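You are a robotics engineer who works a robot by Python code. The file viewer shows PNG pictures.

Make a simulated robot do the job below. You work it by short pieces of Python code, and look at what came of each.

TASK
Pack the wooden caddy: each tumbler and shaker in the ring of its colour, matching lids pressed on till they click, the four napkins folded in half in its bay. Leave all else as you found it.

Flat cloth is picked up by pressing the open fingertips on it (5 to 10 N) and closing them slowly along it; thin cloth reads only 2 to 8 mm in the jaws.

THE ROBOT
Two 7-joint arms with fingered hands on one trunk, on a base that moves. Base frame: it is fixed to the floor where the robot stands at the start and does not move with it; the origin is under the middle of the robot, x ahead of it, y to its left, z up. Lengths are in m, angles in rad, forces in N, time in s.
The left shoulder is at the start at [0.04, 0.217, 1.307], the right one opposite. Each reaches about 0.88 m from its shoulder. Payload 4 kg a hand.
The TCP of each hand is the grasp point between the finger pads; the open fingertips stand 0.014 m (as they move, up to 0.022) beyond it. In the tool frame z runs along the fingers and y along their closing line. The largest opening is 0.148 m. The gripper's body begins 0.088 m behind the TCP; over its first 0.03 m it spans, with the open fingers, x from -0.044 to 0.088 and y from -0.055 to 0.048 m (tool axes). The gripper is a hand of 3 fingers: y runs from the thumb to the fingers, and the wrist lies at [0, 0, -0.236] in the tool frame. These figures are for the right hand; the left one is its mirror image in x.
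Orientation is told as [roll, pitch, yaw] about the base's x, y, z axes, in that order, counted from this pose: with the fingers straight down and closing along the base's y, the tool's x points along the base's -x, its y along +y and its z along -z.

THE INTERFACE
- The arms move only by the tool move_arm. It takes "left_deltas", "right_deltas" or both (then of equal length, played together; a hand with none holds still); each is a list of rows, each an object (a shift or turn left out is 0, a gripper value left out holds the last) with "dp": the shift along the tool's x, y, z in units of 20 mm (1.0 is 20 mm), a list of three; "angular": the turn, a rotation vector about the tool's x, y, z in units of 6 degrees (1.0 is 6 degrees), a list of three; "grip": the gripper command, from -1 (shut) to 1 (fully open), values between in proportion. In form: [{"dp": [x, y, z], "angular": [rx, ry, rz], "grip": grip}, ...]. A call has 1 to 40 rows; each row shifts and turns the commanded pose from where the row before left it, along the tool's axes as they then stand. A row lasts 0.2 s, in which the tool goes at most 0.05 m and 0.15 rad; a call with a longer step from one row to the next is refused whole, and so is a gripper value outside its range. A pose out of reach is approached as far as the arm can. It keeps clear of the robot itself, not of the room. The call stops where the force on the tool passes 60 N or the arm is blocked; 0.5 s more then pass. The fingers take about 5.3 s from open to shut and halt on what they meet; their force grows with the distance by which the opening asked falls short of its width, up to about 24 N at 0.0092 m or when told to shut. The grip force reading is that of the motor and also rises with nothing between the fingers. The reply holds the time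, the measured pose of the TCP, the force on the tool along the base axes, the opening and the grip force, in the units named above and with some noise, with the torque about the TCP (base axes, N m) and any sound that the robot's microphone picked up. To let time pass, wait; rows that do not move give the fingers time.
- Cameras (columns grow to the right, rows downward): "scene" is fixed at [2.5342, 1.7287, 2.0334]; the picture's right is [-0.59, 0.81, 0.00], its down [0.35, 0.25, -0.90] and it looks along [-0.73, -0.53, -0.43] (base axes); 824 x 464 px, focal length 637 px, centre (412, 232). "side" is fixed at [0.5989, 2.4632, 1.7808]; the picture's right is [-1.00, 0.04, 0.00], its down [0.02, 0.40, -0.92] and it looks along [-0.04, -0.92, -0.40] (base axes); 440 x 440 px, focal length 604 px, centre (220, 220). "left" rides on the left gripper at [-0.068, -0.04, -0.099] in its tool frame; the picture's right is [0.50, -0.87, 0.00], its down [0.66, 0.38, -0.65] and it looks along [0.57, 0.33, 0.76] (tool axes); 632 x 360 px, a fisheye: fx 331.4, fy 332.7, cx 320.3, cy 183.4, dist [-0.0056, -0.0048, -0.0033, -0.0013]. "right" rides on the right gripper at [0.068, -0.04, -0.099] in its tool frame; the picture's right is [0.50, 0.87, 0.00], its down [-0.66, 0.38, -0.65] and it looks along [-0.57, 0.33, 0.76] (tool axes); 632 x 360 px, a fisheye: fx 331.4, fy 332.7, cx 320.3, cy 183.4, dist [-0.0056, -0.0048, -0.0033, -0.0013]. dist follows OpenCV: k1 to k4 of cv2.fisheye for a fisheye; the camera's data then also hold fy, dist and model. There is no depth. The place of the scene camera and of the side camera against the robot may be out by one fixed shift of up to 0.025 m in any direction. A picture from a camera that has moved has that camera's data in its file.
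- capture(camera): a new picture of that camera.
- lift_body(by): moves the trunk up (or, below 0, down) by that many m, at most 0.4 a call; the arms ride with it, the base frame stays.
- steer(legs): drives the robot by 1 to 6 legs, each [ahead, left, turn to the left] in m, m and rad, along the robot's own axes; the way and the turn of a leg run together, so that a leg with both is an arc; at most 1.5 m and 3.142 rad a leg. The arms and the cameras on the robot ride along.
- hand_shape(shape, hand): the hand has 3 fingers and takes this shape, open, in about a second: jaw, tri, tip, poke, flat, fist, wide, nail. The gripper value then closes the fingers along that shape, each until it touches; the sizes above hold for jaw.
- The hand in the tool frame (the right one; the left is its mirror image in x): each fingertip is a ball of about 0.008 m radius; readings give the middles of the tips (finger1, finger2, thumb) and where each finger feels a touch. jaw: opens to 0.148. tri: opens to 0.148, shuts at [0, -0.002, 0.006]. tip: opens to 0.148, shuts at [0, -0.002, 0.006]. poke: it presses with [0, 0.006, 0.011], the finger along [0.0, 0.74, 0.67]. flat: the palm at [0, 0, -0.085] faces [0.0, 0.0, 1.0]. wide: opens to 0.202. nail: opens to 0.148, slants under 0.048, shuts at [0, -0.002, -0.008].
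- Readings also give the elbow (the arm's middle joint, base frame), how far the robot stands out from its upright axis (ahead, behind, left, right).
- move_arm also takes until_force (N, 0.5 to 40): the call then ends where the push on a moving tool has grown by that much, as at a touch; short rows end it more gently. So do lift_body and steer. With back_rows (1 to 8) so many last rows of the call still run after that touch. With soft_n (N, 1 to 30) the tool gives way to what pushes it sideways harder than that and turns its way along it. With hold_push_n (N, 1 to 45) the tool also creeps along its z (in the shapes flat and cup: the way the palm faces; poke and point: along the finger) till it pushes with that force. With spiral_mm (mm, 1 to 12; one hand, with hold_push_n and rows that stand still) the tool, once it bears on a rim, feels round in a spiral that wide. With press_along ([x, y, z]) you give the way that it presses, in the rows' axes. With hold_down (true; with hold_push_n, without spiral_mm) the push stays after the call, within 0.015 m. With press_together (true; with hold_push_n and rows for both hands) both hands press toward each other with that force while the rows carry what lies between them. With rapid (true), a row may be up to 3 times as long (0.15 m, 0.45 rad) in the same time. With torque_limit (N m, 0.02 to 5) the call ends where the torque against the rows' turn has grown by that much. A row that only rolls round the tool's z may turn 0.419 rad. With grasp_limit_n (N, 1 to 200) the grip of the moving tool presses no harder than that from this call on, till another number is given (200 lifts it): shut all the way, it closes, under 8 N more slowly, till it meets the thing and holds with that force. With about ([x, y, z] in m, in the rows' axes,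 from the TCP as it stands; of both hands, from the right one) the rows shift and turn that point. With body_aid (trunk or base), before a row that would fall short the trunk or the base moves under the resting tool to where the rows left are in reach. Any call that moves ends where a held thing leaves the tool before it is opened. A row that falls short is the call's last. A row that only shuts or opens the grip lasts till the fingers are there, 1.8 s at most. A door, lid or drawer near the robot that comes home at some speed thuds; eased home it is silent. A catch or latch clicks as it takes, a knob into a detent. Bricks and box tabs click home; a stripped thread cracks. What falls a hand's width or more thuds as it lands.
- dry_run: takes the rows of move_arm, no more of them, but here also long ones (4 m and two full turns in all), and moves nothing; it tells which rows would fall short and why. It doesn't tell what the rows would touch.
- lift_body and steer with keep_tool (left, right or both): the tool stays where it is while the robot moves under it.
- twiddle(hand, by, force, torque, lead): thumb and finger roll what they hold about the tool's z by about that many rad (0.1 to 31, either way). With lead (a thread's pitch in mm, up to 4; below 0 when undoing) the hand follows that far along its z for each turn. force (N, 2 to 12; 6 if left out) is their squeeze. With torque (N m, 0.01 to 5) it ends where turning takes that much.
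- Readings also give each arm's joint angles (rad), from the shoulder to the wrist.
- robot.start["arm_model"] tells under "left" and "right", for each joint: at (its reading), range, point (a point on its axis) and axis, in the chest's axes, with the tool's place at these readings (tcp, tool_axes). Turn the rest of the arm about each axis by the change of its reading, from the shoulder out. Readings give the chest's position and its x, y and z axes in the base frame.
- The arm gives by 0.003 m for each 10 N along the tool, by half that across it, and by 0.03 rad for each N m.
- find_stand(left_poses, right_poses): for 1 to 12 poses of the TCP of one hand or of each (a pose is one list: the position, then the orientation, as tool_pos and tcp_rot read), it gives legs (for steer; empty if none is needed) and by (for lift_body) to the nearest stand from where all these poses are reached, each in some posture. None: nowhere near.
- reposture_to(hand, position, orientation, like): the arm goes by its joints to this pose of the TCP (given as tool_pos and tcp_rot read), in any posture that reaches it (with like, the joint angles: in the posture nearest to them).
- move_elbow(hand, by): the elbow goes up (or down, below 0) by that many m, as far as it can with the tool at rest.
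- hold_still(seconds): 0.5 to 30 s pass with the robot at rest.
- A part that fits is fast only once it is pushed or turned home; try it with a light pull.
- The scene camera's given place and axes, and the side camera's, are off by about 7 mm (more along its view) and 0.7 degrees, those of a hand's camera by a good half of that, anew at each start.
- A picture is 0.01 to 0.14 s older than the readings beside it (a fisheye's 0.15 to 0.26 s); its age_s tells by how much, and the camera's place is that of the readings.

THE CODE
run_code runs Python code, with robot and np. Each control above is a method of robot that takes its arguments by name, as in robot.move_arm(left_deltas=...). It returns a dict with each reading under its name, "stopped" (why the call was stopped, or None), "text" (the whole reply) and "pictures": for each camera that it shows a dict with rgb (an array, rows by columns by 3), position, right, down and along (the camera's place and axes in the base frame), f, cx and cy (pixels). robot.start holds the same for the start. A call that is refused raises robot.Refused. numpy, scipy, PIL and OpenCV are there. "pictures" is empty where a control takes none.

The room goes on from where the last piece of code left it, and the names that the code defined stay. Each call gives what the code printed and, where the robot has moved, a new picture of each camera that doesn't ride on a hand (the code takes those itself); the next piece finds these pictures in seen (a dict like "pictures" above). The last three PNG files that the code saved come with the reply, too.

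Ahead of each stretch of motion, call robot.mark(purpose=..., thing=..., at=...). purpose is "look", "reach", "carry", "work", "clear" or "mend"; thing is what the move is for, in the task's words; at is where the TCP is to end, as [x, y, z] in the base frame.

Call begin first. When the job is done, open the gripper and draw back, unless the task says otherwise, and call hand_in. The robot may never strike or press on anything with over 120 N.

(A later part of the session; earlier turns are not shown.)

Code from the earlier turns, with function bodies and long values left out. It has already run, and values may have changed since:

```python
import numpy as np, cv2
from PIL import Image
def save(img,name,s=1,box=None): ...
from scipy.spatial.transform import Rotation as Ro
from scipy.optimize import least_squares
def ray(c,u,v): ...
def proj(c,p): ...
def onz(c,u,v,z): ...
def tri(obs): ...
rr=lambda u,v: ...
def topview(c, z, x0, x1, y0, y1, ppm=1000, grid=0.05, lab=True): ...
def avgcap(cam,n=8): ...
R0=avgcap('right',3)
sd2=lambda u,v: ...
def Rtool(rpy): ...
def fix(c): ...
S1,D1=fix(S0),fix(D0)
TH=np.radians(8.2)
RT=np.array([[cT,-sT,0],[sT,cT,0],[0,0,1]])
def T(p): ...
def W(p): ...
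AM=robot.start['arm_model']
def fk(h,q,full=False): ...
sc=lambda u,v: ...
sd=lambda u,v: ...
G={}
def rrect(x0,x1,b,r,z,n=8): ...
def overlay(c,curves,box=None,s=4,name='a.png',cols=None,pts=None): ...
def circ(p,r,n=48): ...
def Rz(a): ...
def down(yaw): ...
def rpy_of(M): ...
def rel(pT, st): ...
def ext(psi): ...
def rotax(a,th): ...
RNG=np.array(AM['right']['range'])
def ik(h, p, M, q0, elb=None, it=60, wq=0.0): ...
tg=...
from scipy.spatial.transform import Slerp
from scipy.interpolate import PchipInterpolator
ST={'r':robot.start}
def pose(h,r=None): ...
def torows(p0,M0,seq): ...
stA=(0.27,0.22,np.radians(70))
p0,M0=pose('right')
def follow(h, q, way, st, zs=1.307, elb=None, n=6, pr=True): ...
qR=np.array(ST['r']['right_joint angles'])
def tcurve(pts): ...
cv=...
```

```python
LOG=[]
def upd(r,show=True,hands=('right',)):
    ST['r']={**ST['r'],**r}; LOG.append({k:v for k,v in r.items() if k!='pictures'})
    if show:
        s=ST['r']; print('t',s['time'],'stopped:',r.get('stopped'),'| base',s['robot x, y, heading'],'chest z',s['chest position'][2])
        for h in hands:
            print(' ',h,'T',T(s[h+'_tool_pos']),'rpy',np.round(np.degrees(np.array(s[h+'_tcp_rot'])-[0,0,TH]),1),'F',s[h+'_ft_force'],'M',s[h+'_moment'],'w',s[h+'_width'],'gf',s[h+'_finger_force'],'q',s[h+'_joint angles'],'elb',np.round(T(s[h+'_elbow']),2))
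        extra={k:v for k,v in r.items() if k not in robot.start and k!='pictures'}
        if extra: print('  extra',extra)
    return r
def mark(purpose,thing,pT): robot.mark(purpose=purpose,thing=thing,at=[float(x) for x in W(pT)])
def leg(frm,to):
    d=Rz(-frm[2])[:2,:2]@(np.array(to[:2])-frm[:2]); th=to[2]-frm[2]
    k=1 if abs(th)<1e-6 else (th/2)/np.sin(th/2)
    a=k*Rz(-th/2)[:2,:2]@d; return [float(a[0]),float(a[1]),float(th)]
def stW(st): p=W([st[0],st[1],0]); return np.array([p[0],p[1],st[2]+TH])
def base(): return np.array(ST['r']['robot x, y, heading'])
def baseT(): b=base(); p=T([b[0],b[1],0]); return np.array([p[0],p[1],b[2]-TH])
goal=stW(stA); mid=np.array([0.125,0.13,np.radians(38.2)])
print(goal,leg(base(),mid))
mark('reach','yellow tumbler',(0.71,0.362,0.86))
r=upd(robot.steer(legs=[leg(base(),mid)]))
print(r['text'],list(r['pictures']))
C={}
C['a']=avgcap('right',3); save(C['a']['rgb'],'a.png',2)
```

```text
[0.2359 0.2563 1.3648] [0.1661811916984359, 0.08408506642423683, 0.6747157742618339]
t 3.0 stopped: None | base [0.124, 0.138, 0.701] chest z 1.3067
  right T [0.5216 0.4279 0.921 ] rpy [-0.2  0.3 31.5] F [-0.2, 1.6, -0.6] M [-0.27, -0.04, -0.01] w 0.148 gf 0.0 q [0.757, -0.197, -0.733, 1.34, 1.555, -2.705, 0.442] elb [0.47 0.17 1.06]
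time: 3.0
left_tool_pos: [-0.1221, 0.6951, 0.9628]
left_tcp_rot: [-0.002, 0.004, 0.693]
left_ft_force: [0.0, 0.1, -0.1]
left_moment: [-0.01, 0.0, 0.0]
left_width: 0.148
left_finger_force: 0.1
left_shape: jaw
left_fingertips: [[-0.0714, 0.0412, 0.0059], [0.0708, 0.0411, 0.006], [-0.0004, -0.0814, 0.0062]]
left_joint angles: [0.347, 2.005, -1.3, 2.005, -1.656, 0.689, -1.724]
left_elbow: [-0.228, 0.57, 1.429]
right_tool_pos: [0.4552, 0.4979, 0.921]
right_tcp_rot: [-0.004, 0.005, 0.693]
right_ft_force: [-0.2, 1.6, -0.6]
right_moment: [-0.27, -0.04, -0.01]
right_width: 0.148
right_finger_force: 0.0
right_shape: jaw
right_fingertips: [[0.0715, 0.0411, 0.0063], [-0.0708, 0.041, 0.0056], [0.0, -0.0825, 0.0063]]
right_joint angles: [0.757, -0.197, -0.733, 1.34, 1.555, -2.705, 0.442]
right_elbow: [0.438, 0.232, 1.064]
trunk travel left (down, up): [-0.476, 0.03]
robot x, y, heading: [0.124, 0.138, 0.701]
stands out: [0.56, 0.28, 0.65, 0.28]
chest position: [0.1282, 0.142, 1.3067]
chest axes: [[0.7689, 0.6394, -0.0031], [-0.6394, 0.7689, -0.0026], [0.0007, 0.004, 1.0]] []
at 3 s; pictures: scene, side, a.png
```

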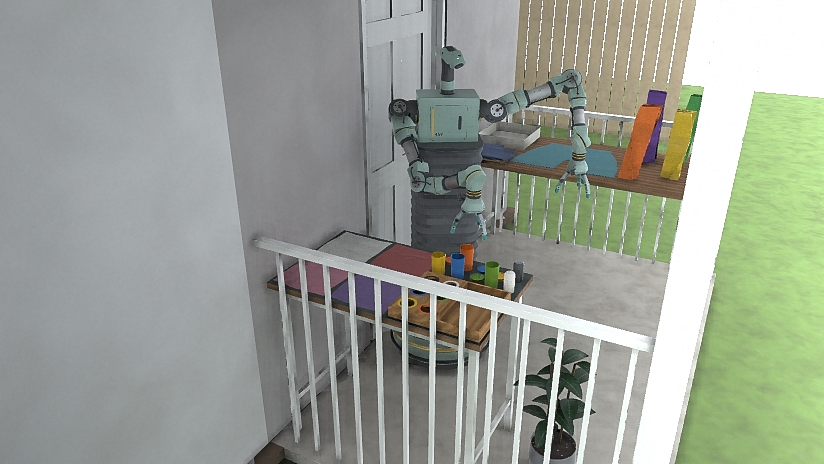

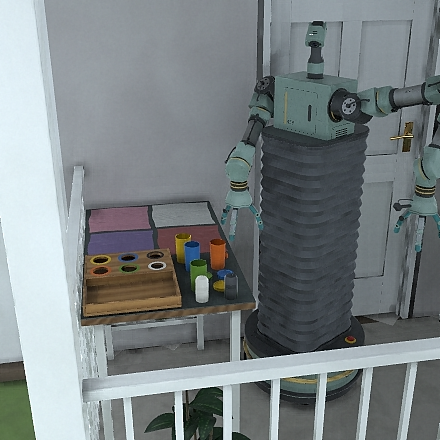

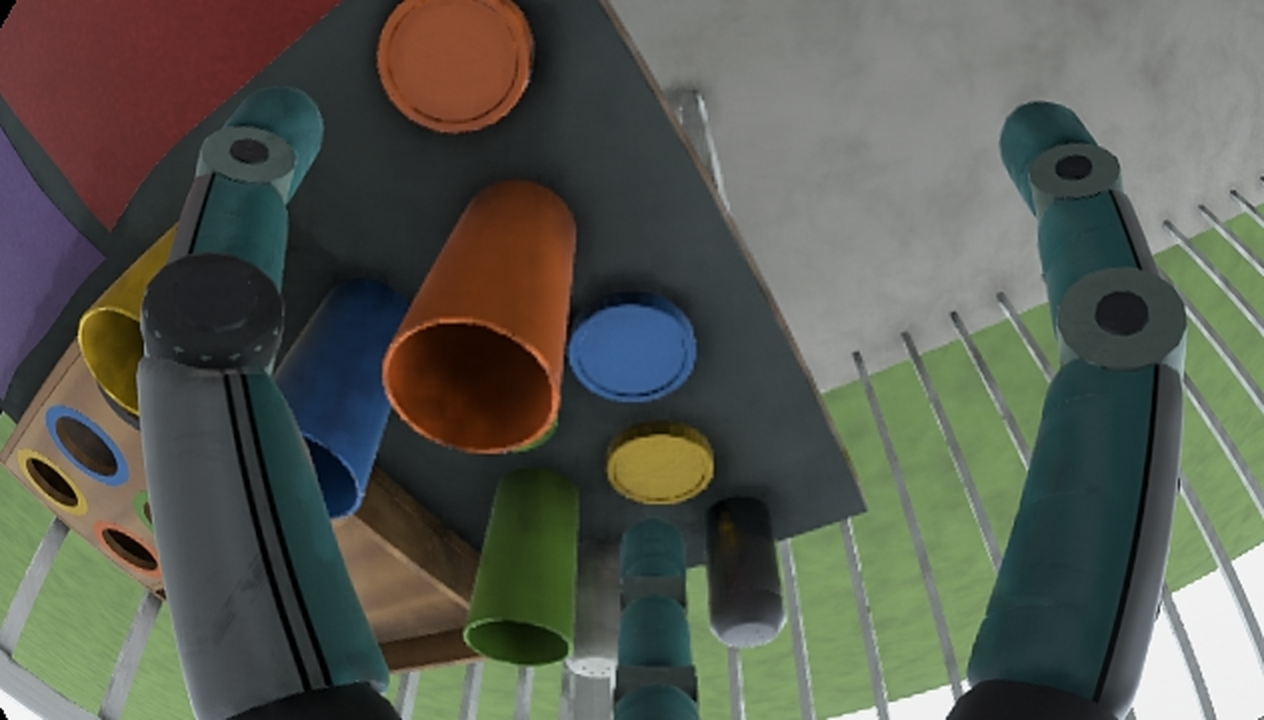

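```python
def gval(w): return float(np.clip(w/0.074-1,-1,1))
def MT(yawdeg,tilt=None):
    M=down(np.radians(yawdeg))
    if tilt is not None: M=Ro.from_rotvec(np.radians(tilt)).as_matrix()@M
    return M
def plan(starts,ways,vmax=0.2,acc=0.4,wmax=0.6,vlim=None,ds=0.001):
    """starts: {h:(pW,MW)}; ways: {h:[(pT,MT,width or None),...]} equal lengths. vlim: speed limit per segment. returns {h:[(pW,MW,g)]}"""
    hs=list(ways); K=len(ways[hs[0]]); Pp={};Rv={}
    for h in hs:
        p0,M0=starts[h]
        Pp[h]=np.array([p0]+[W(w[0]) for w in ways[h]])
        Ms=[M0]
        for w in ways[h]: Ms.append(Ms[-1] if w[1] is None else RT@w[1])
        Rv[h]=Ms
    seg=np.zeros(K)
    for h in hs:
        ang=np.array([np.linalg.norm(Ro.from_matrix(Rv[h][i].T@Rv[h][i+1]).as_rotvec()) for i in range(K)])
        seg=np.maximum(seg,np.maximum(np.linalg.norm(np.diff(Pp[h],axis=0),axis=1),ang*vmax/wmax))
    seg=np.maximum(seg,1e-4); s=np.r_[0,np.cumsum(seg)]
    ss=np.linspace(0,s[-1],max(int(s[-1]/ds),20)+1); idx=np.clip(np.searchsorted(s,ss,side='right')-1,0,K-1)
    F={h:PchipInterpolator(s,Pp[h],axis=0) for h in hs}; SL={h:Slerp(s,Ro.from_matrix(Rv[h])) for h in hs}
    dl=np.diff(ss)
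    for h in hs: dl=np.maximum(dl,np.linalg.norm(np.diff(F[h](ss),axis=0),axis=1))
    v=np.full(len(ss),vmax)
    if vlim is not None: v=np.minimum(v,np.array([vmax if x is None else x for x in vlim])[idx])
    for h in hs:
        d1=F[h](ss,1);d2=F[h](ss,2); k=np.linalg.norm(np.cross(d1,d2),axis=1)/np.maximum(np.linalg.norm(d1,axis=1),0.5)**3
        v=np.minimum(v,np.maximum(np.sqrt(0.6/np.maximum(k,1e-6)),0.05))
    v[0]=v[-1]=0.01
    for i in range(1,len(v)): v[i]=min(v[i],np.sqrt(v[i-1]**2+2*acc*dl[i-1]))
    for i in range(len(v)-2,-1,-1): v[i]=min(v[i],np.sqrt(v[i+1]**2+2*acc*dl[i]))
    t=np.r_[0,np.cumsum(dl/((v[1:]+v[:-1])/2))]; n=max(int(np.ceil(t[-1]/0.2)),1)
    sk=np.clip(np.interp(np.linspace(0,t[-1],n+1)[1:],t,ss),0,s[-1]); out={}
    for h in hs:
        o=[]
        for x in sk:
            i=min(np.searchsorted(s,x-1e-9,side='right')-1,K-1); g=None
            for j in range(i+1):
                w=ways[h][j]
                if len(w)>2 and w[2] is not None: g=gval(w[2])
            o.append((F[h](x),SL[h](x).as_matrix(),g))
        out[h]=o
    return out
def rows_for(ways,extra=0,**kw):
    st={h:pose(h) for h in ways}; pl=plan(st,ways,**kw); a={}
    for h in ways:
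        seq=pl[h]+[pl[h][-1]]*extra
        a[h+'_deltas']=torows(*st[h],seq)
    return a
def go(way,h='right',extra=0,opts={},dry=True,show=True,**kw):
    ways=way if isinstance(way,dict) else {h:way}
    a=rows_for(ways,extra,**kw); n=len(list(a.values())[0])
    if dry:
        d=robot.dry_run(**a)
        if 'every row is in reach' not in d['text']:
            print('DRY',n,d['text']); raise RuntimeError('dry run failed')
    if show: print('rows',n)
    return upd(robot.move_arm(**a,**opts),show,tuple(ways))
Y=MT(30)
mark('reach','yellow tumbler',(0.71,0.362,0.86))
r=go([((0.62,0.395,0.945),Y,0.074),((0.708,0.362,0.935),Y,0.074)],vmax=0.12)
print(r['text'],list(r['pictures']))
```

```text
rows 10
t 5.7 stopped: None | base [0.1239, 0.1377, 0.701] chest z 1.3067
  right T [0.7074 0.3598 0.9364] rpy [ 0.1 -0.1 30. ] F [-0.9, -0.2, -0.8] M [0.05, -0.16, 0.0] w 0.0736 gf 0.1 q [1.018, 0.077, -0.752, 1.009, 1.484, -2.248, -0.157] elb [0.57 0.12 1.13]
  extra {"right joints allow a turn about the tool's z of": [3.491, -2.793]}
time: 5.7
left_tool_pos: [-0.122, 0.6939, 0.9633]
left_tcp_rot: [0.0, 0.004, 0.693]
left_ft_force: [-0.2, -0.2, 0.2]
left_moment: [0.03, -0.05, 0.0]
left_width: 0.148
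left_finger_force: 0.1
left_shape: jaw
left_fingertips: [[-0.0714, 0.0412, 0.0059], [0.0708, 0.0411, 0.006], [-0.0004, -0.0814, 0.0062]]
left_joint angles: [0.347, 2.002, -1.299, 2.0, -1.655, 0.691, -1.728]
left_elbow: [-0.227, 0.571, 1.428]
right_tool_pos: [0.6489, 0.457, 0.9364]
right_tcp_rot: [0.002, -0.002, 0.667]
right_ft_force: [-0.9, -0.2, -0.8]
right_moment: [0.05, -0.16, 0.0]
right_width: 0.0736
right_finger_force: 0.1
right_shape: jaw
right_fingertips: [[0.038, 0.022, 0.0062], [-0.0389, 0.0234, 0.0062], [0.0005, -0.0444, 0.0061]]
right_joint angles: [1.018, 0.077, -0.752, 1.009, 1.484, -2.248, -0.157]
right_elbow: [0.55, 0.196, 1.133]
right joints allow a turn about the tool's z of: [3.491, -2.793]
trunk travel left (down, up): [-0.476, 0.03]
robot x, y, heading: [0.1239, 0.1377, 0.701]
stands out: [0.68, 0.28, 0.64, 0.3]
chest position: [0.128, 0.1389, 1.3067]
chest axes: [[0.7696, 0.6385, -0.0016], [-0.6385, 0.7696, -0.0011], [0.0006, 0.0019, 1.0]] []
at 6 s; pictures: scene, side
```

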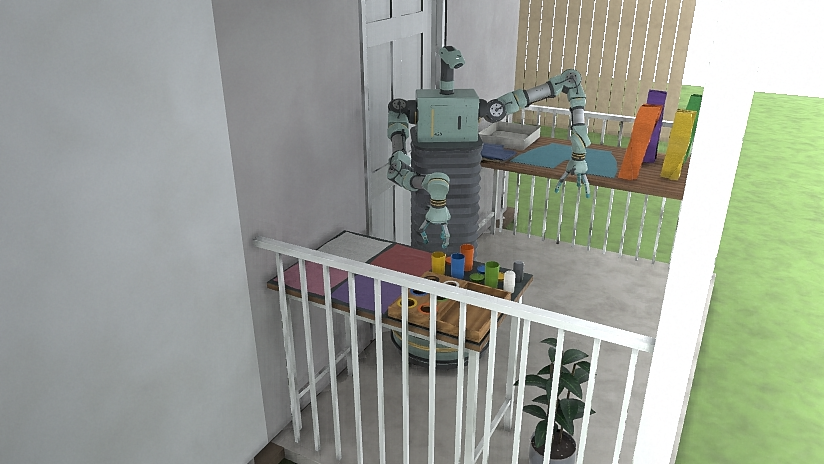

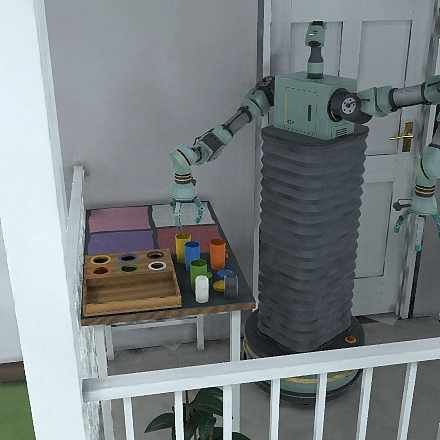

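```python
def snap(key,h='right',n=3,name=None,s=2):
    c=avgcap(h,n); c['tool']=pose(h); c['hand']=h; c['tips']=ST['r'][h+'_fingertips']; C[key]=c
    if name: save(c['rgb'],name,s)
    return c
C['a']['tool']=(np.array(LOG[0]['right_tool_pos']),Rtool(LOG[0]['right_tcp_rot']));C['a']['hand']='right';C['a']['tips']=LOG[0]['right_fingertips']
snap('b',name='a.png')
print(leg(base(),goal))
r=upd(robot.steer(legs=[leg(base(),goal)],keep_tool='right'))
print(baseT(),np.degrees(baseT()[2]))
snap('c',name='b.png');
```

```text
[0.16213964309699483, -0.03607127318660549, 0.6638474750595657]
t 11.8 stopped: None | base [0.2392, 0.2602, 1.371] chest z 1.3064
  right T [0.7065 0.3703 0.9364] rpy [ 0.  -0.4 30.7] F [-0.7, -0.3, -0.5] M [0.04, -0.11, -0.01] w 0.0736 gf 0.0 q [0.12, 1.201, -0.424, 2.365, 1.766, -2.004, 0.663] elb [0.82 0.12 1.17]
[0.2739 0.2234 1.2279] 70.35251371243587
at 12 s; pictures: scene, side, a.png, b.png
```

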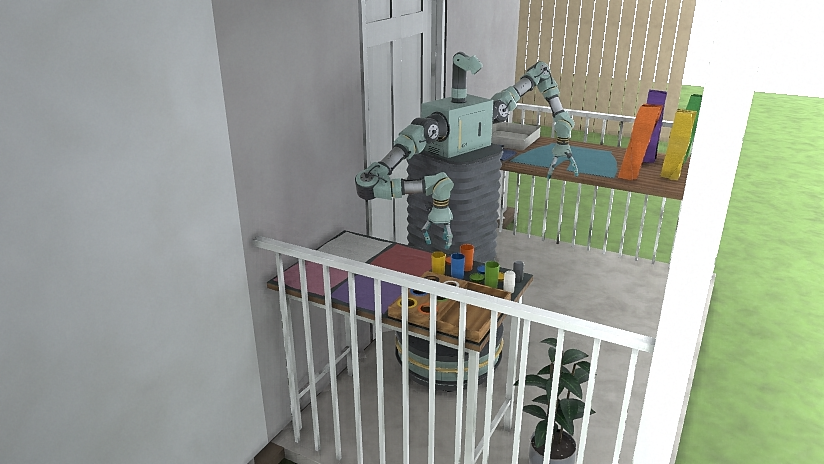

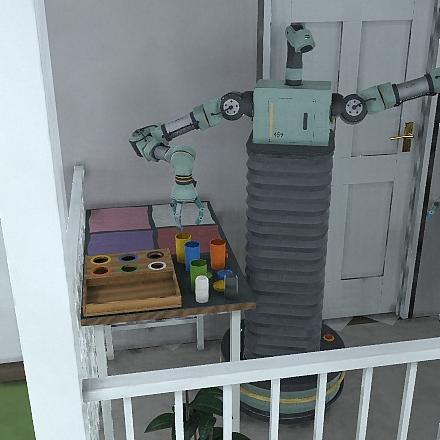

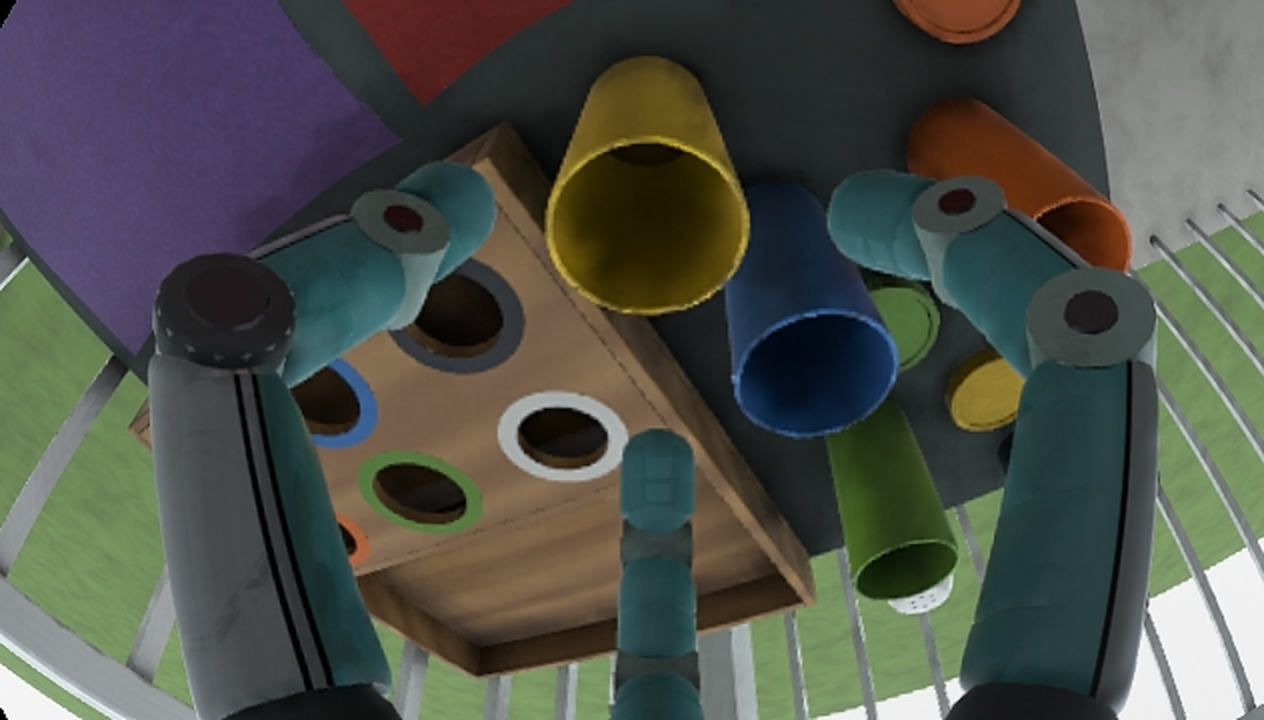

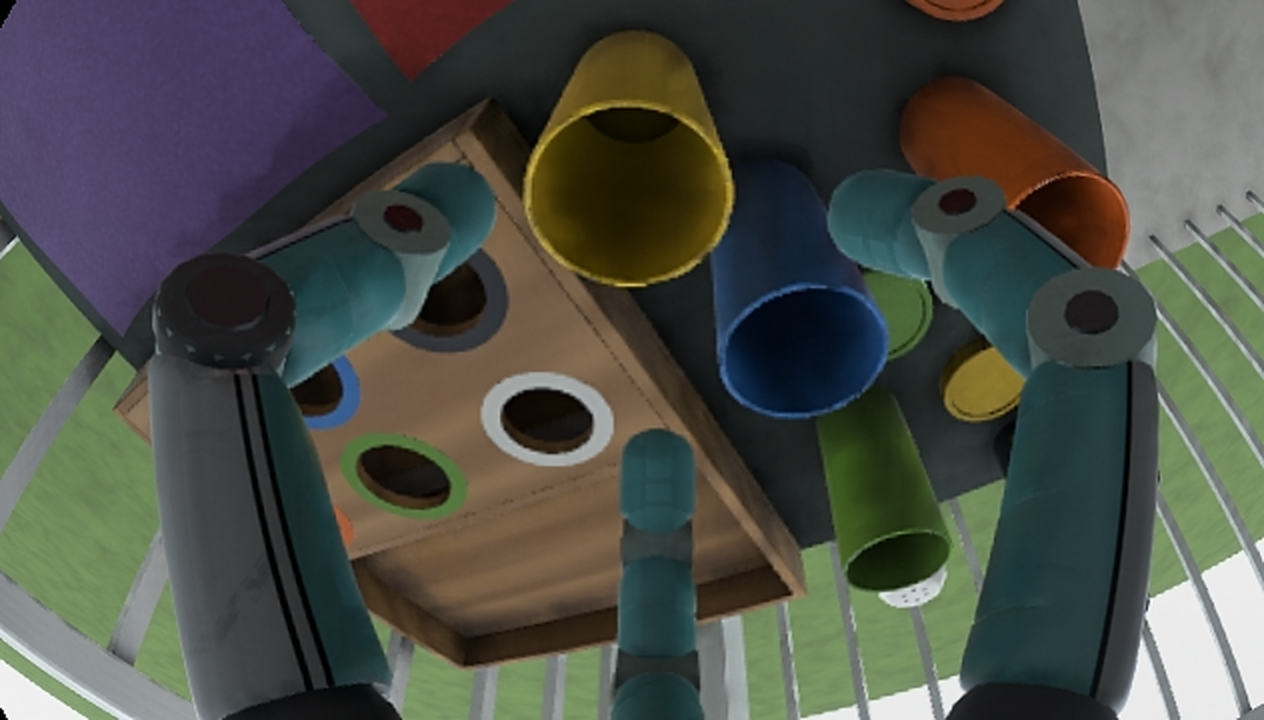

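```python
from scipy.ndimage import map_coordinates, gaussian_filter
HE={'right':np.zeros(6),'left':np.zeros(6)}
def cal(c,he=None):
    if 'hand' not in c: return c
    he=HE[c['hand']] if he is None else he
    A=np.array([c['right'],c['down'],c['along']]).T
    U,_,Vt=np.linalg.svd(A);A=U@Vt
    A2=A@Ro.from_rotvec(he[3:]).as_matrix()
    d=dict(c); d['position']=np.array(c['position'])+A@he[:3]; d['right'],d['down'],d['along']=A2.T; d.pop('hand'); return d
def fitc(c,px,z):
    # circle through picture points on plane z -> table coords
    q=np.array([T(onz(cal(c),u,v,z)) for u,v in px])[:,:2]
    A=np.c_[2*q,np.ones(len(q))]; s=np.linalg.lstsq(A,(q**2).sum(1),rcond=None)[0]
    return np.array([s[0],s[1],z,np.sqrt(s[2]+s[0]**2+s[1]**2)])
h2=lambda L:[(u/2-0.25,v/2-0.25) for u,v in L]
OB={}
OB['b']={'ty':h2([(546,222),(648,137),(750,226),(648,314)]),'tb':h2([(732,385),(825,310),(898,365),(805,437)]),'tg':h2([(856,580),(912,538),(957,557),(900,600)]),'rw':h2([(498,432),(560,391),(627,443),(568,481)]),'rg':h2([(359,478),(400,451),(482,505),(440,533)]),'hw':h2([(517,434),(560,407),(608,440),(566,468)]),'hg':h2([(373,481),(404,463),(467,502),(436,521)])}
OB['a']={'to':h2([(383,372),(465,317),(562,390),(495,454)]),'tg':h2([(464,635),(510,618),(573,645),(528,665)]),'lo':h2([(377,55),(456,133),(533,60),(400,0)]),'lb':h2([(568,352),(632,303),(696,350),(632,402)]),'ly':h2([(607,468),(660,434),(714,466),(661,504)]),'rb':h2([(46,420),(60,405),(128,470),(115,486)]),'ry':h2([(18,458),(28,450),(85,505),(76,515)])}
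Z0=dict(t=0.877,r=0.817,h=0.817,l=0.787)
for k in OB:
    for n,px in OB[k].items(): print(k,n,fitc(C[k],px,Z0[n[0]]), T(G[n]) if n in G else '')
```

```text
b ty [0.7097 0.3697 0.877  0.0277] [0.7098 0.3623 0.8755]
b tb [0.6881 0.4436 0.877  0.028 ] [0.6873 0.4361 0.8764]
b tg [0.6886 0.5892 0.877  0.0283] [0.6867 0.5804 0.8769]
b rw [0.8173 0.4766 0.817  0.0317] [0.8146 0.467  0.8195]
b rg [0.9145 0.4755 0.817  0.0361] [0.9096 0.4613 0.817 ]
b hw [0.8172 0.4764 0.817  0.0219] 
b hg [0.9135 0.4744 0.817  0.0265] 
a to [0.5909 0.4511 0.877  0.0277] [0.5963 0.4362 0.8772]
a tg [0.6792 0.5942 0.877  0.027 ] [0.6867 0.5804 0.8769]
a lo [0.5686 0.3754 0.787  0.0294] [0.5635 0.357  0.782 ]
a lb [0.5785 0.5262 0.787  0.029 ] [0.5834 0.5056 0.7892]
a ly [0.6038 0.6035 0.787  0.0288] [0.6141 0.5959 0.7946]
a rb [0.9066 0.403  0.817  0.036 ] [0.91   0.3805 0.817 ]
a ry [1.0025 0.4035 0.817  0.0352] [1.0061 0.3807 0.8175]
at 12 s; pictures: none, as the robot has not moved
```

```python
def edgefit(c,cir,rng=2.5,n=72,sign=None,thr=12,skip=None):
    """cir=(u,v,z,r) table coords. returns edge points (px) near the projected circle"""
    cc=cal(c); P3=W(circ(cir[:3],cir[3],n)); P4=W(circ(cir[:3],cir[3]*1.02,n))
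    uv=proj(cc,P3); tg_=np.roll(uv,-1,0)-np.roll(uv,1,0); nr=np.c_[tg_[:,1],-tg_[:,0]]; nr/=np.linalg.norm(nr,axis=1)[:,None]
    nr*=np.sign(((proj(cc,P4)-uv)*nr).sum(1))[:,None]
    if 'sm' not in c: c['sm']=gaussian_filter(c['rgb'].astype(float),(0.5,0.5,0))
    ts=np.arange(-rng-0.5,rng+0.51,0.1); out=[]
    H,Wd=c['rgb'].shape[:2]
    for i in range(n):
        q=uv[i]+ts[:,None]*nr[i]
        if q.min()<1 or q[:,0].max()>Wd-2 or q[:,1].max()>H-2: continue
        if skip is not None and skip(uv[i]): continue
        pr=np.stack([map_coordinates(c['sm'][...,k],[q[:,1],q[:,0]],order=1) for k in range(3)],-1)
        d=pr[10:]-pr[:-10]
        g=np.linalg.norm(d,axis=1) if sign is None else d@np.array(sign)/np.linalg.norm(sign)
        j=g.argmax()
        if g[j]<thr or j in(0,len(g)-1): continue
        out.append(uv[i]+ts[j+5]*nr[i])
    return np.array(out).reshape(-1,2)
def rays(c,px):
    px=np.asarray(px,float); fy=c.get('fy',c['f']); x=(px[:,0]-c['cx'])/c['f']; y=(px[:,1]-c['cy'])/fy
    A=np.array([c['right'],c['down'],c['along']])
    if c.get('model')=='fisheye':
        td=np.hypot(x,y);k=c['dist'];t=td.copy()
        for _ in range(6): t=td/(1+k[0]*t**2+k[1]*t**4+k[2]*t**6+k[3]*t**8)
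        s=np.sin(t)/np.maximum(td,1e-9); d=np.c_[x*s,y*s,np.cos(t)]@A
    else: d=np.c_[x,y,np.ones_like(x)]@A
    return d/np.linalg.norm(d,axis=1)[:,None]
def onzT(cc,px,z):
    d=rays(cc,px); o=np.array(cc['position']); return T(o+d*((z-o[2])/d[:,2])[:,None])
def cres(cc,px,cir):
    q=onzT(cc,px,cir[2]); d=q[:,:2]-cir[:2]; nn=d/np.linalg.norm(d,axis=1)[:,None]
    f=q.copy(); f[:,:2]=cir[:2]+nn*cir[3]; g=f.copy(); g[:,:2]+=1e-4*np.c_[-nn[:,1],nn[:,0]]
    a=proj(cc,W(f)); t=proj(cc,W(g))-a; t/=np.linalg.norm(t,axis=1)[:,None]; e=px-a
    return e[:,0]*t[:,1]-e[:,1]*t[:,0]
def refine(c,cir,fixr=False,freez=False,sign=None,skip=None,its=(3,2,1.5),thr=12):
    cir=np.array(cir,float); cc=cal(c)
    for rg in its:
        px=edgefit(c,cir,rg,sign=sign,skip=skip,thr=thr)
        def mk(x):
            o=cir.copy(); o[:2]=x[:2]
            if freez: o[2]=x[2]
            elif not fixr: o[3]=x[2]
            return o
        x0=list(cir[:2])+([cir[2]] if freez else [] if fixr else [cir[3]])
        s=least_squares(lambda x:cres(cc,px,mk(x)),x0,loss='cauchy',f_scale=0.4,x_scale=0.001); cir=mk(s.x)
    e=cres(cc,px,cir); ok=np.abs(e)<0.9
    return cir,px[ok],float(np.sqrt(np.mean(e[ok]**2)))
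COL=dict(y=(1,0.8,0),b=(0.1,0.4,1),o=(1,0.35,0.05),g=(0.4,1,0.1),w=(1,1,1),k=(1,1,1))
ini={}
for k in OB:
    for n,px in OB[k].items(): ini[(k,n)]=fitc(C[k],px,Z0[n[0]])
for n in OB['b']: ini[('c',n)]=ini[('b',n)]
EP={}
for (k,n),cir in ini.items():
    sign=None
    if n[0]=='t': sign=-np.array(COL[n[1]])
    cr,px,e=refine(C[k],cir,sign=sign); EP[(k,n)]=px; ini[(k,n)]=cr; print(k,n,cr,len(px),round(e,2))
for k in 'ab':
    overlay(cal(C[k]),[W(circ(v[:3],v[3])) for (kk,n),v in ini.items() if kk==k],(0,0,500,360),3,k+'.png')
```

```text
b ty [0.71   0.3698 0.877  0.0277] 63 0.39
b tb [0.6878 0.4436 0.877  0.028 ] 68 0.3
b tg [0.6887 0.5877 0.877  0.0272] 27 0.3
b rw [0.8174 0.4765 0.817  0.0319] 69 0.31
b rg [0.9146 0.4752 0.817  0.0367] 71 0.32
b hw [0.8174 0.4768 0.817  0.0223] 72 0.28
b hg [0.9148 0.4753 0.817  0.0273] 72 0.29
a to [0.5915 0.4508 0.877  0.0275] 64 0.36
a tg [0.6795 0.5942 0.877  0.0277] 33 0.29
a lo [0.5694 0.3756 0.787  0.0287] 48 0.34
a lb [0.579  0.5266 0.787  0.0285] 64 0.32
a ly [0.6042 0.6035 0.787  0.0286] 69 0.35
a rb [0.9066 0.4025 0.817  0.0359] 72 0.24
a ry [1.0014 0.4032 0.817  0.0357] 49 0.31
c ty [0.7086 0.369  0.877  0.0277] 59 0.35
c tb [0.6863 0.4428 0.877  0.0279] 61 0.32
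c tg [0.6869 0.592  0.877  0.0325] 21 0.35
c rw [0.8156 0.4756 0.817  0.0318] 72 0.31
c rg [0.9123 0.474  0.817  0.0366] 70 0.3
c hw [0.8158 0.4756 0.817  0.0223] 72 0.3
c hg [0.9127 0.4744 0.817  0.0272] 72 0.26
at 12 s; pictures: a.png, b.png
```

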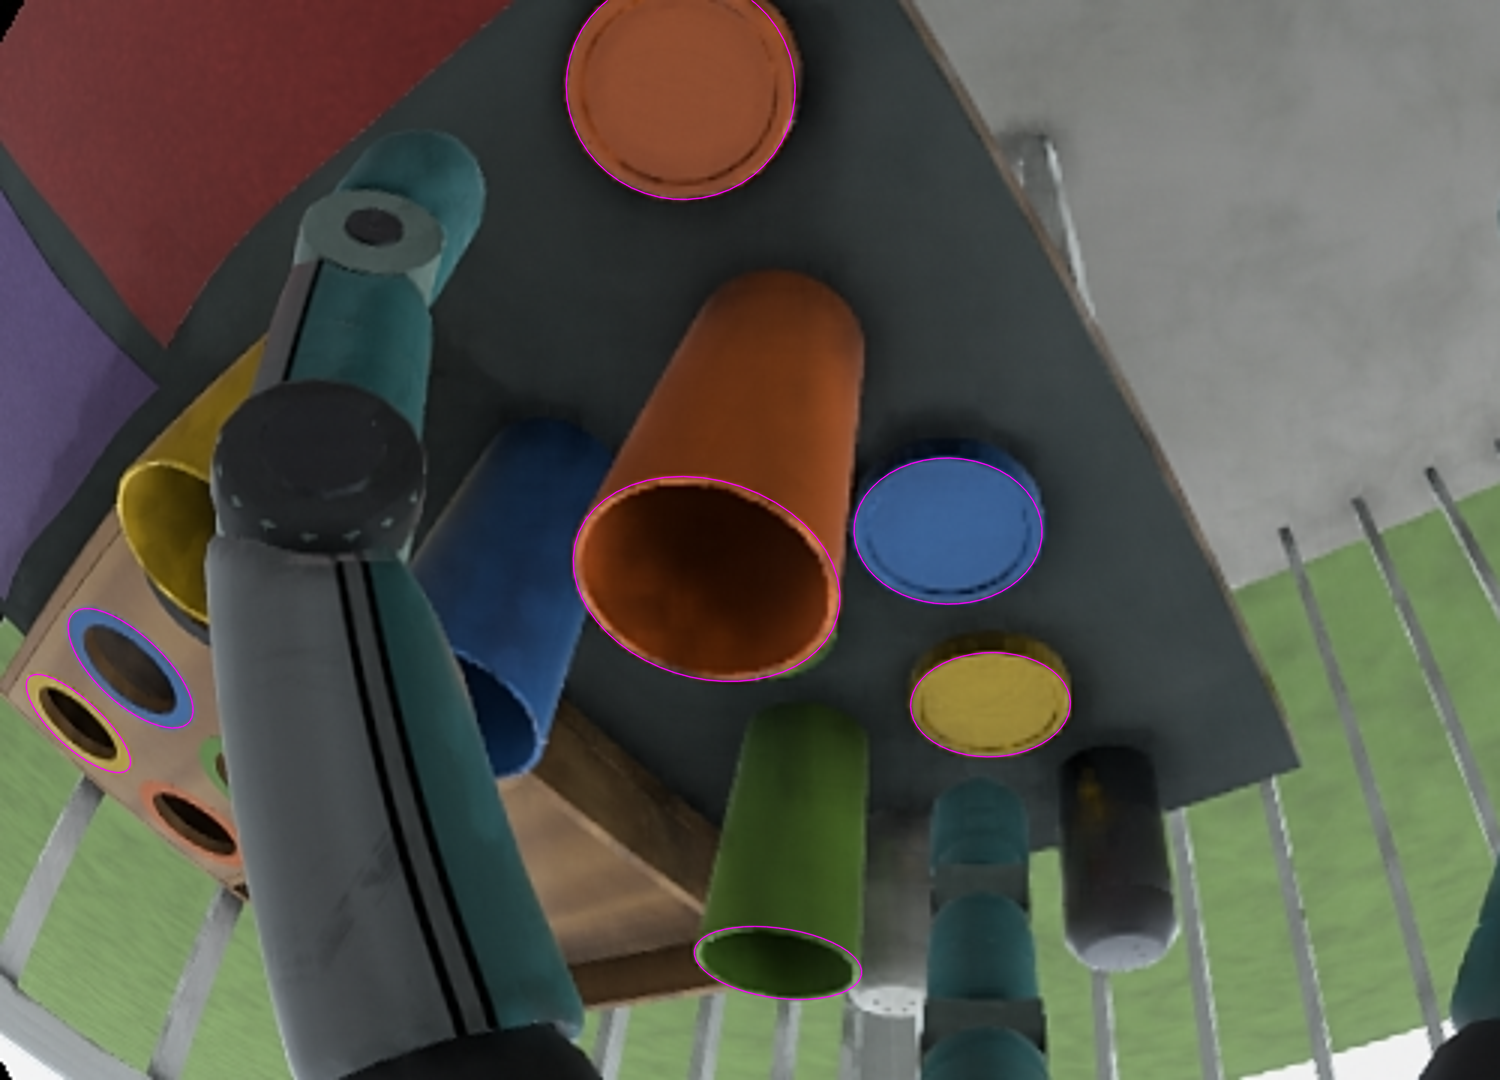

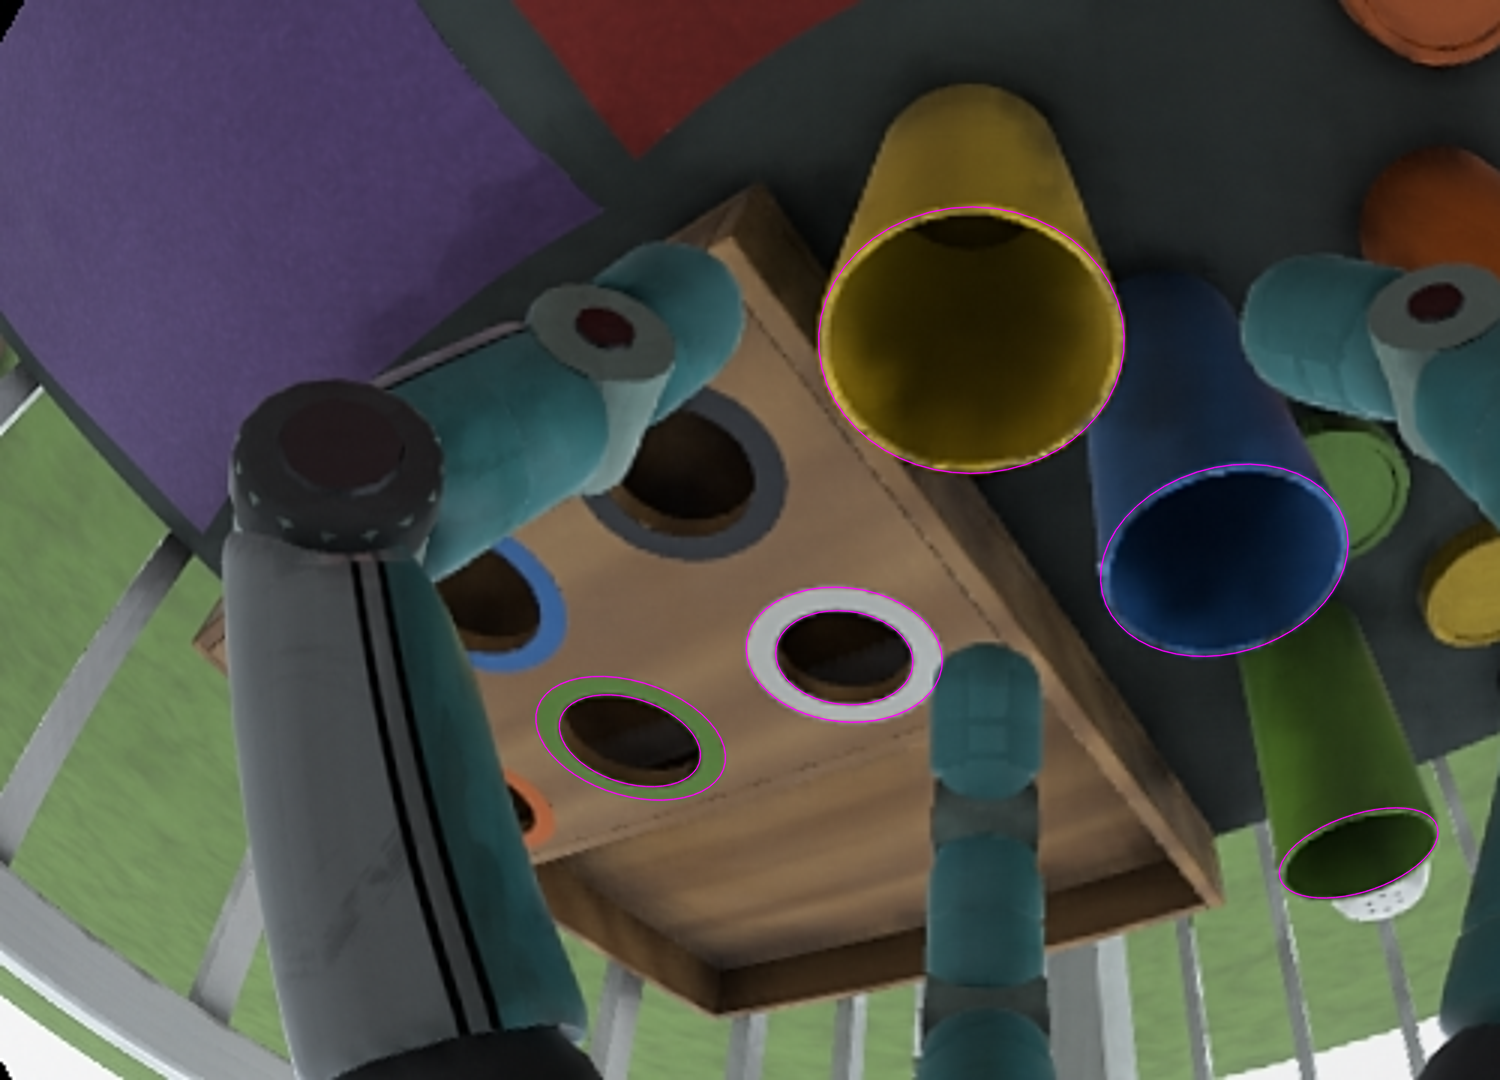

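```python
R0['hand']='right';R0['tool']=(np.array(robot.start['right_tool_pos']),Rtool(robot.start['right_tcp_rot']));R0['tips']=robot.start['right_fingertips'];C['0']=R0
def tipcurves(c):
    p,M=c['tool']; cc=cal(c); out=[]
    for t in c['tips']:
        q=p+M@np.array(t); d=q-cc['position']; d/=np.linalg.norm(d); a=np.cross(d,[0,0,1.]);a/=np.linalg.norm(a);b=np.cross(d,a)
        an=np.linspace(0,2*np.pi,40); out.append(q+0.008*(np.cos(an)[:,None]*a+np.sin(an)[:,None]*b))
    return out
overlay(cal(C['b']),tipcurves(C['b']),(160,20,520,300),4,'a.png')
overlay(cal(C['a']),tipcurves(C['a']),(60,20,600,330),2.8,'b.png')
for k in '0abc':
    c=C[k];p,M=c['tool']; print(k,M.T@(c['position']-p),M.T@c['along'],M.T@c['right'])
```

```text
0 [ 0.0691 -0.0386 -0.0982] [-0.5656  0.3274  0.7569] [ 0.4999  0.866  -0.001 ]
a [ 0.0683 -0.0383 -0.0981] [-0.5657  0.3273  0.757 ] [ 0.5007  0.8656 -0.0002]
b [ 0.0683 -0.0384 -0.0982] [-0.5655  0.3277  0.7569] [ 0.5011  0.8655 -0.0004]
c [ 0.0683 -0.0384 -0.0982] [-0.5648  0.3284  0.7571] [ 0.501   0.8654 -0.0016]
at 12 s; pictures: a.png, b.png
```

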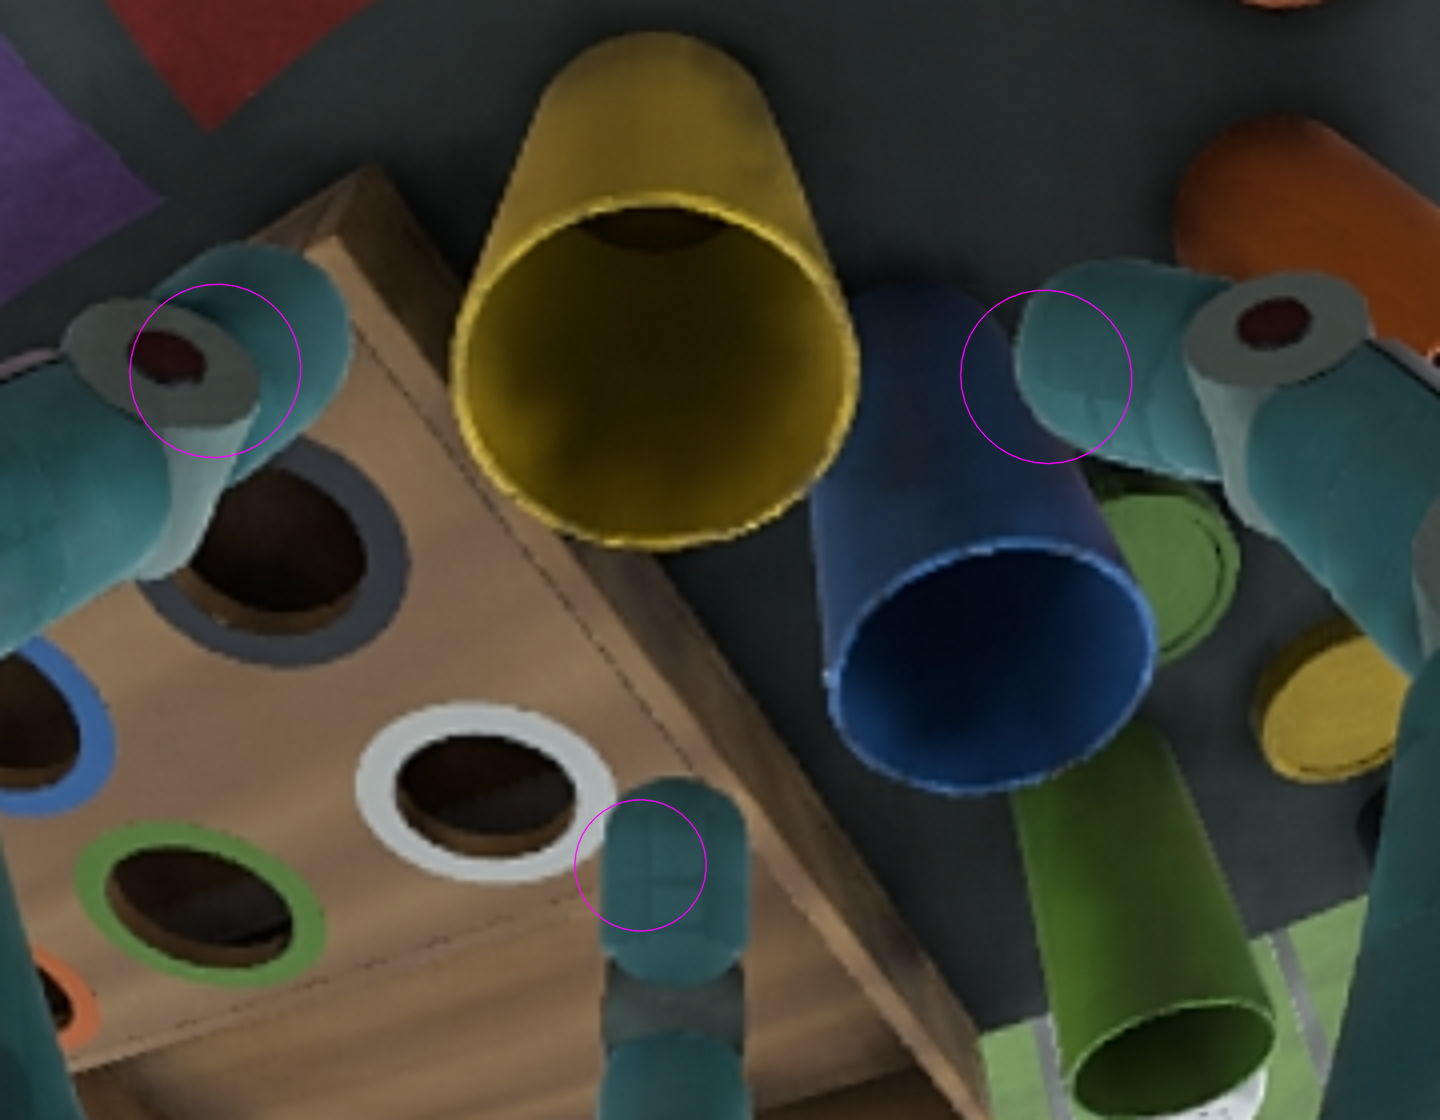

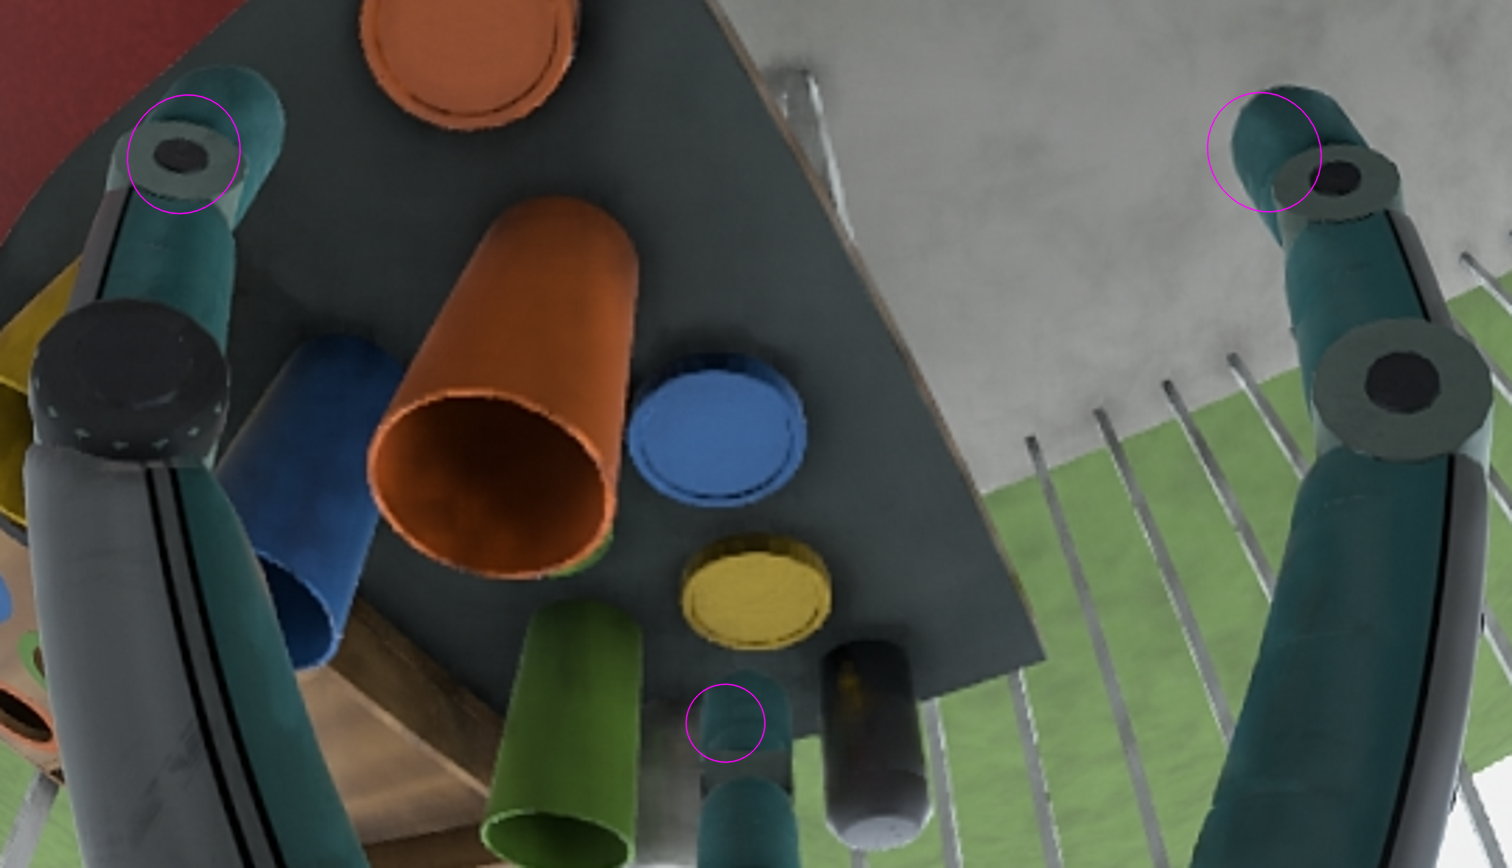

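```python
def px_(u,v,box,s): return ((u+0.5)/s-0.5+box[0],(v+0.5)/s-0.5+box[1])
def tri3(w): r=w/2+0.008; return np.array([[r*0.866,r*0.5,0.006],[-r*0.866,r*0.5,0.006],[0,-r,0.006]])
TIPOBS=[('b',tri3(0.0736)[2],px_(263,332,(160,20),4)),('b',tri3(0.0736)[0],px_(1103,350,(160,20),4)),('b',tri3(0.0736)[1],px_(675,851,(160,20),4)),
('a',tri3(0.148)[2],px_(222,129,(60,20),2.8)),('a',tri3(0.148)[0],px_(1292,148,(60,20),2.8)),('a',tri3(0.148)[1],px_(746,714,(60,20),2.8))]
def crops(items,half=12,s=8,name='a.png',ncol=7):
    tiles=[]
    for c,(u,v),lab in items:
        M=np.array([[1/s,0,u-(half*s-0.5)/s],[0,1/s,v-(half*s-0.5)/s]])
        t=cv2.warpAffine(c['rgb'],M,(2*half*s,2*half*s),flags=cv2.INTER_CUBIC|cv2.WARP_INVERSE_MAP)
        t=np.clip(t.astype(float)*1.5,0,255).astype(np.uint8)
        cv2.drawMarker(t,(half*s,half*s),(0,255,255),cv2.MARKER_CROSS,7,1); cv2.putText(t,lab,(2,12),0,0.45,(255,255,0),1); tiles.append(t)
    while len(tiles)%ncol: tiles.append(tiles[0]*0)
    Image.fromarray(np.vstack([np.hstack(tiles[i:i+ncol]) for i in range(0,len(tiles),ncol)])).save(name)
PT={'red':{'0':(868,620),'a':(110,232),'b':(425,105),'c':(411,82)},'pur':{'a':(106,258),'b':(403,139),'c':(387,115)},'purf':{'b':(138,354),'c':(123,337)},
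'cnr':{'0':(917,650),'b':(488,157),'c':(473,133)},'cfr':{'a':(2,458),'b':(130,428),'c':(114,408)},'cnl':{'b':(815,602),'c':(806,594)},'cfl':{'b':(478,676),'c':(465,666)},'cb':{'b':(503,122),'c':(489,99),'0':(910,615)}}
PT={n:{k:h2([p])[0] for k,p in d.items()} for n,d in PT.items()}
crops([(C[k],p,n+k) for n,d in PT.items() for k,p in d.items()])
```

```text
at 12 s; pictures: a.png
```

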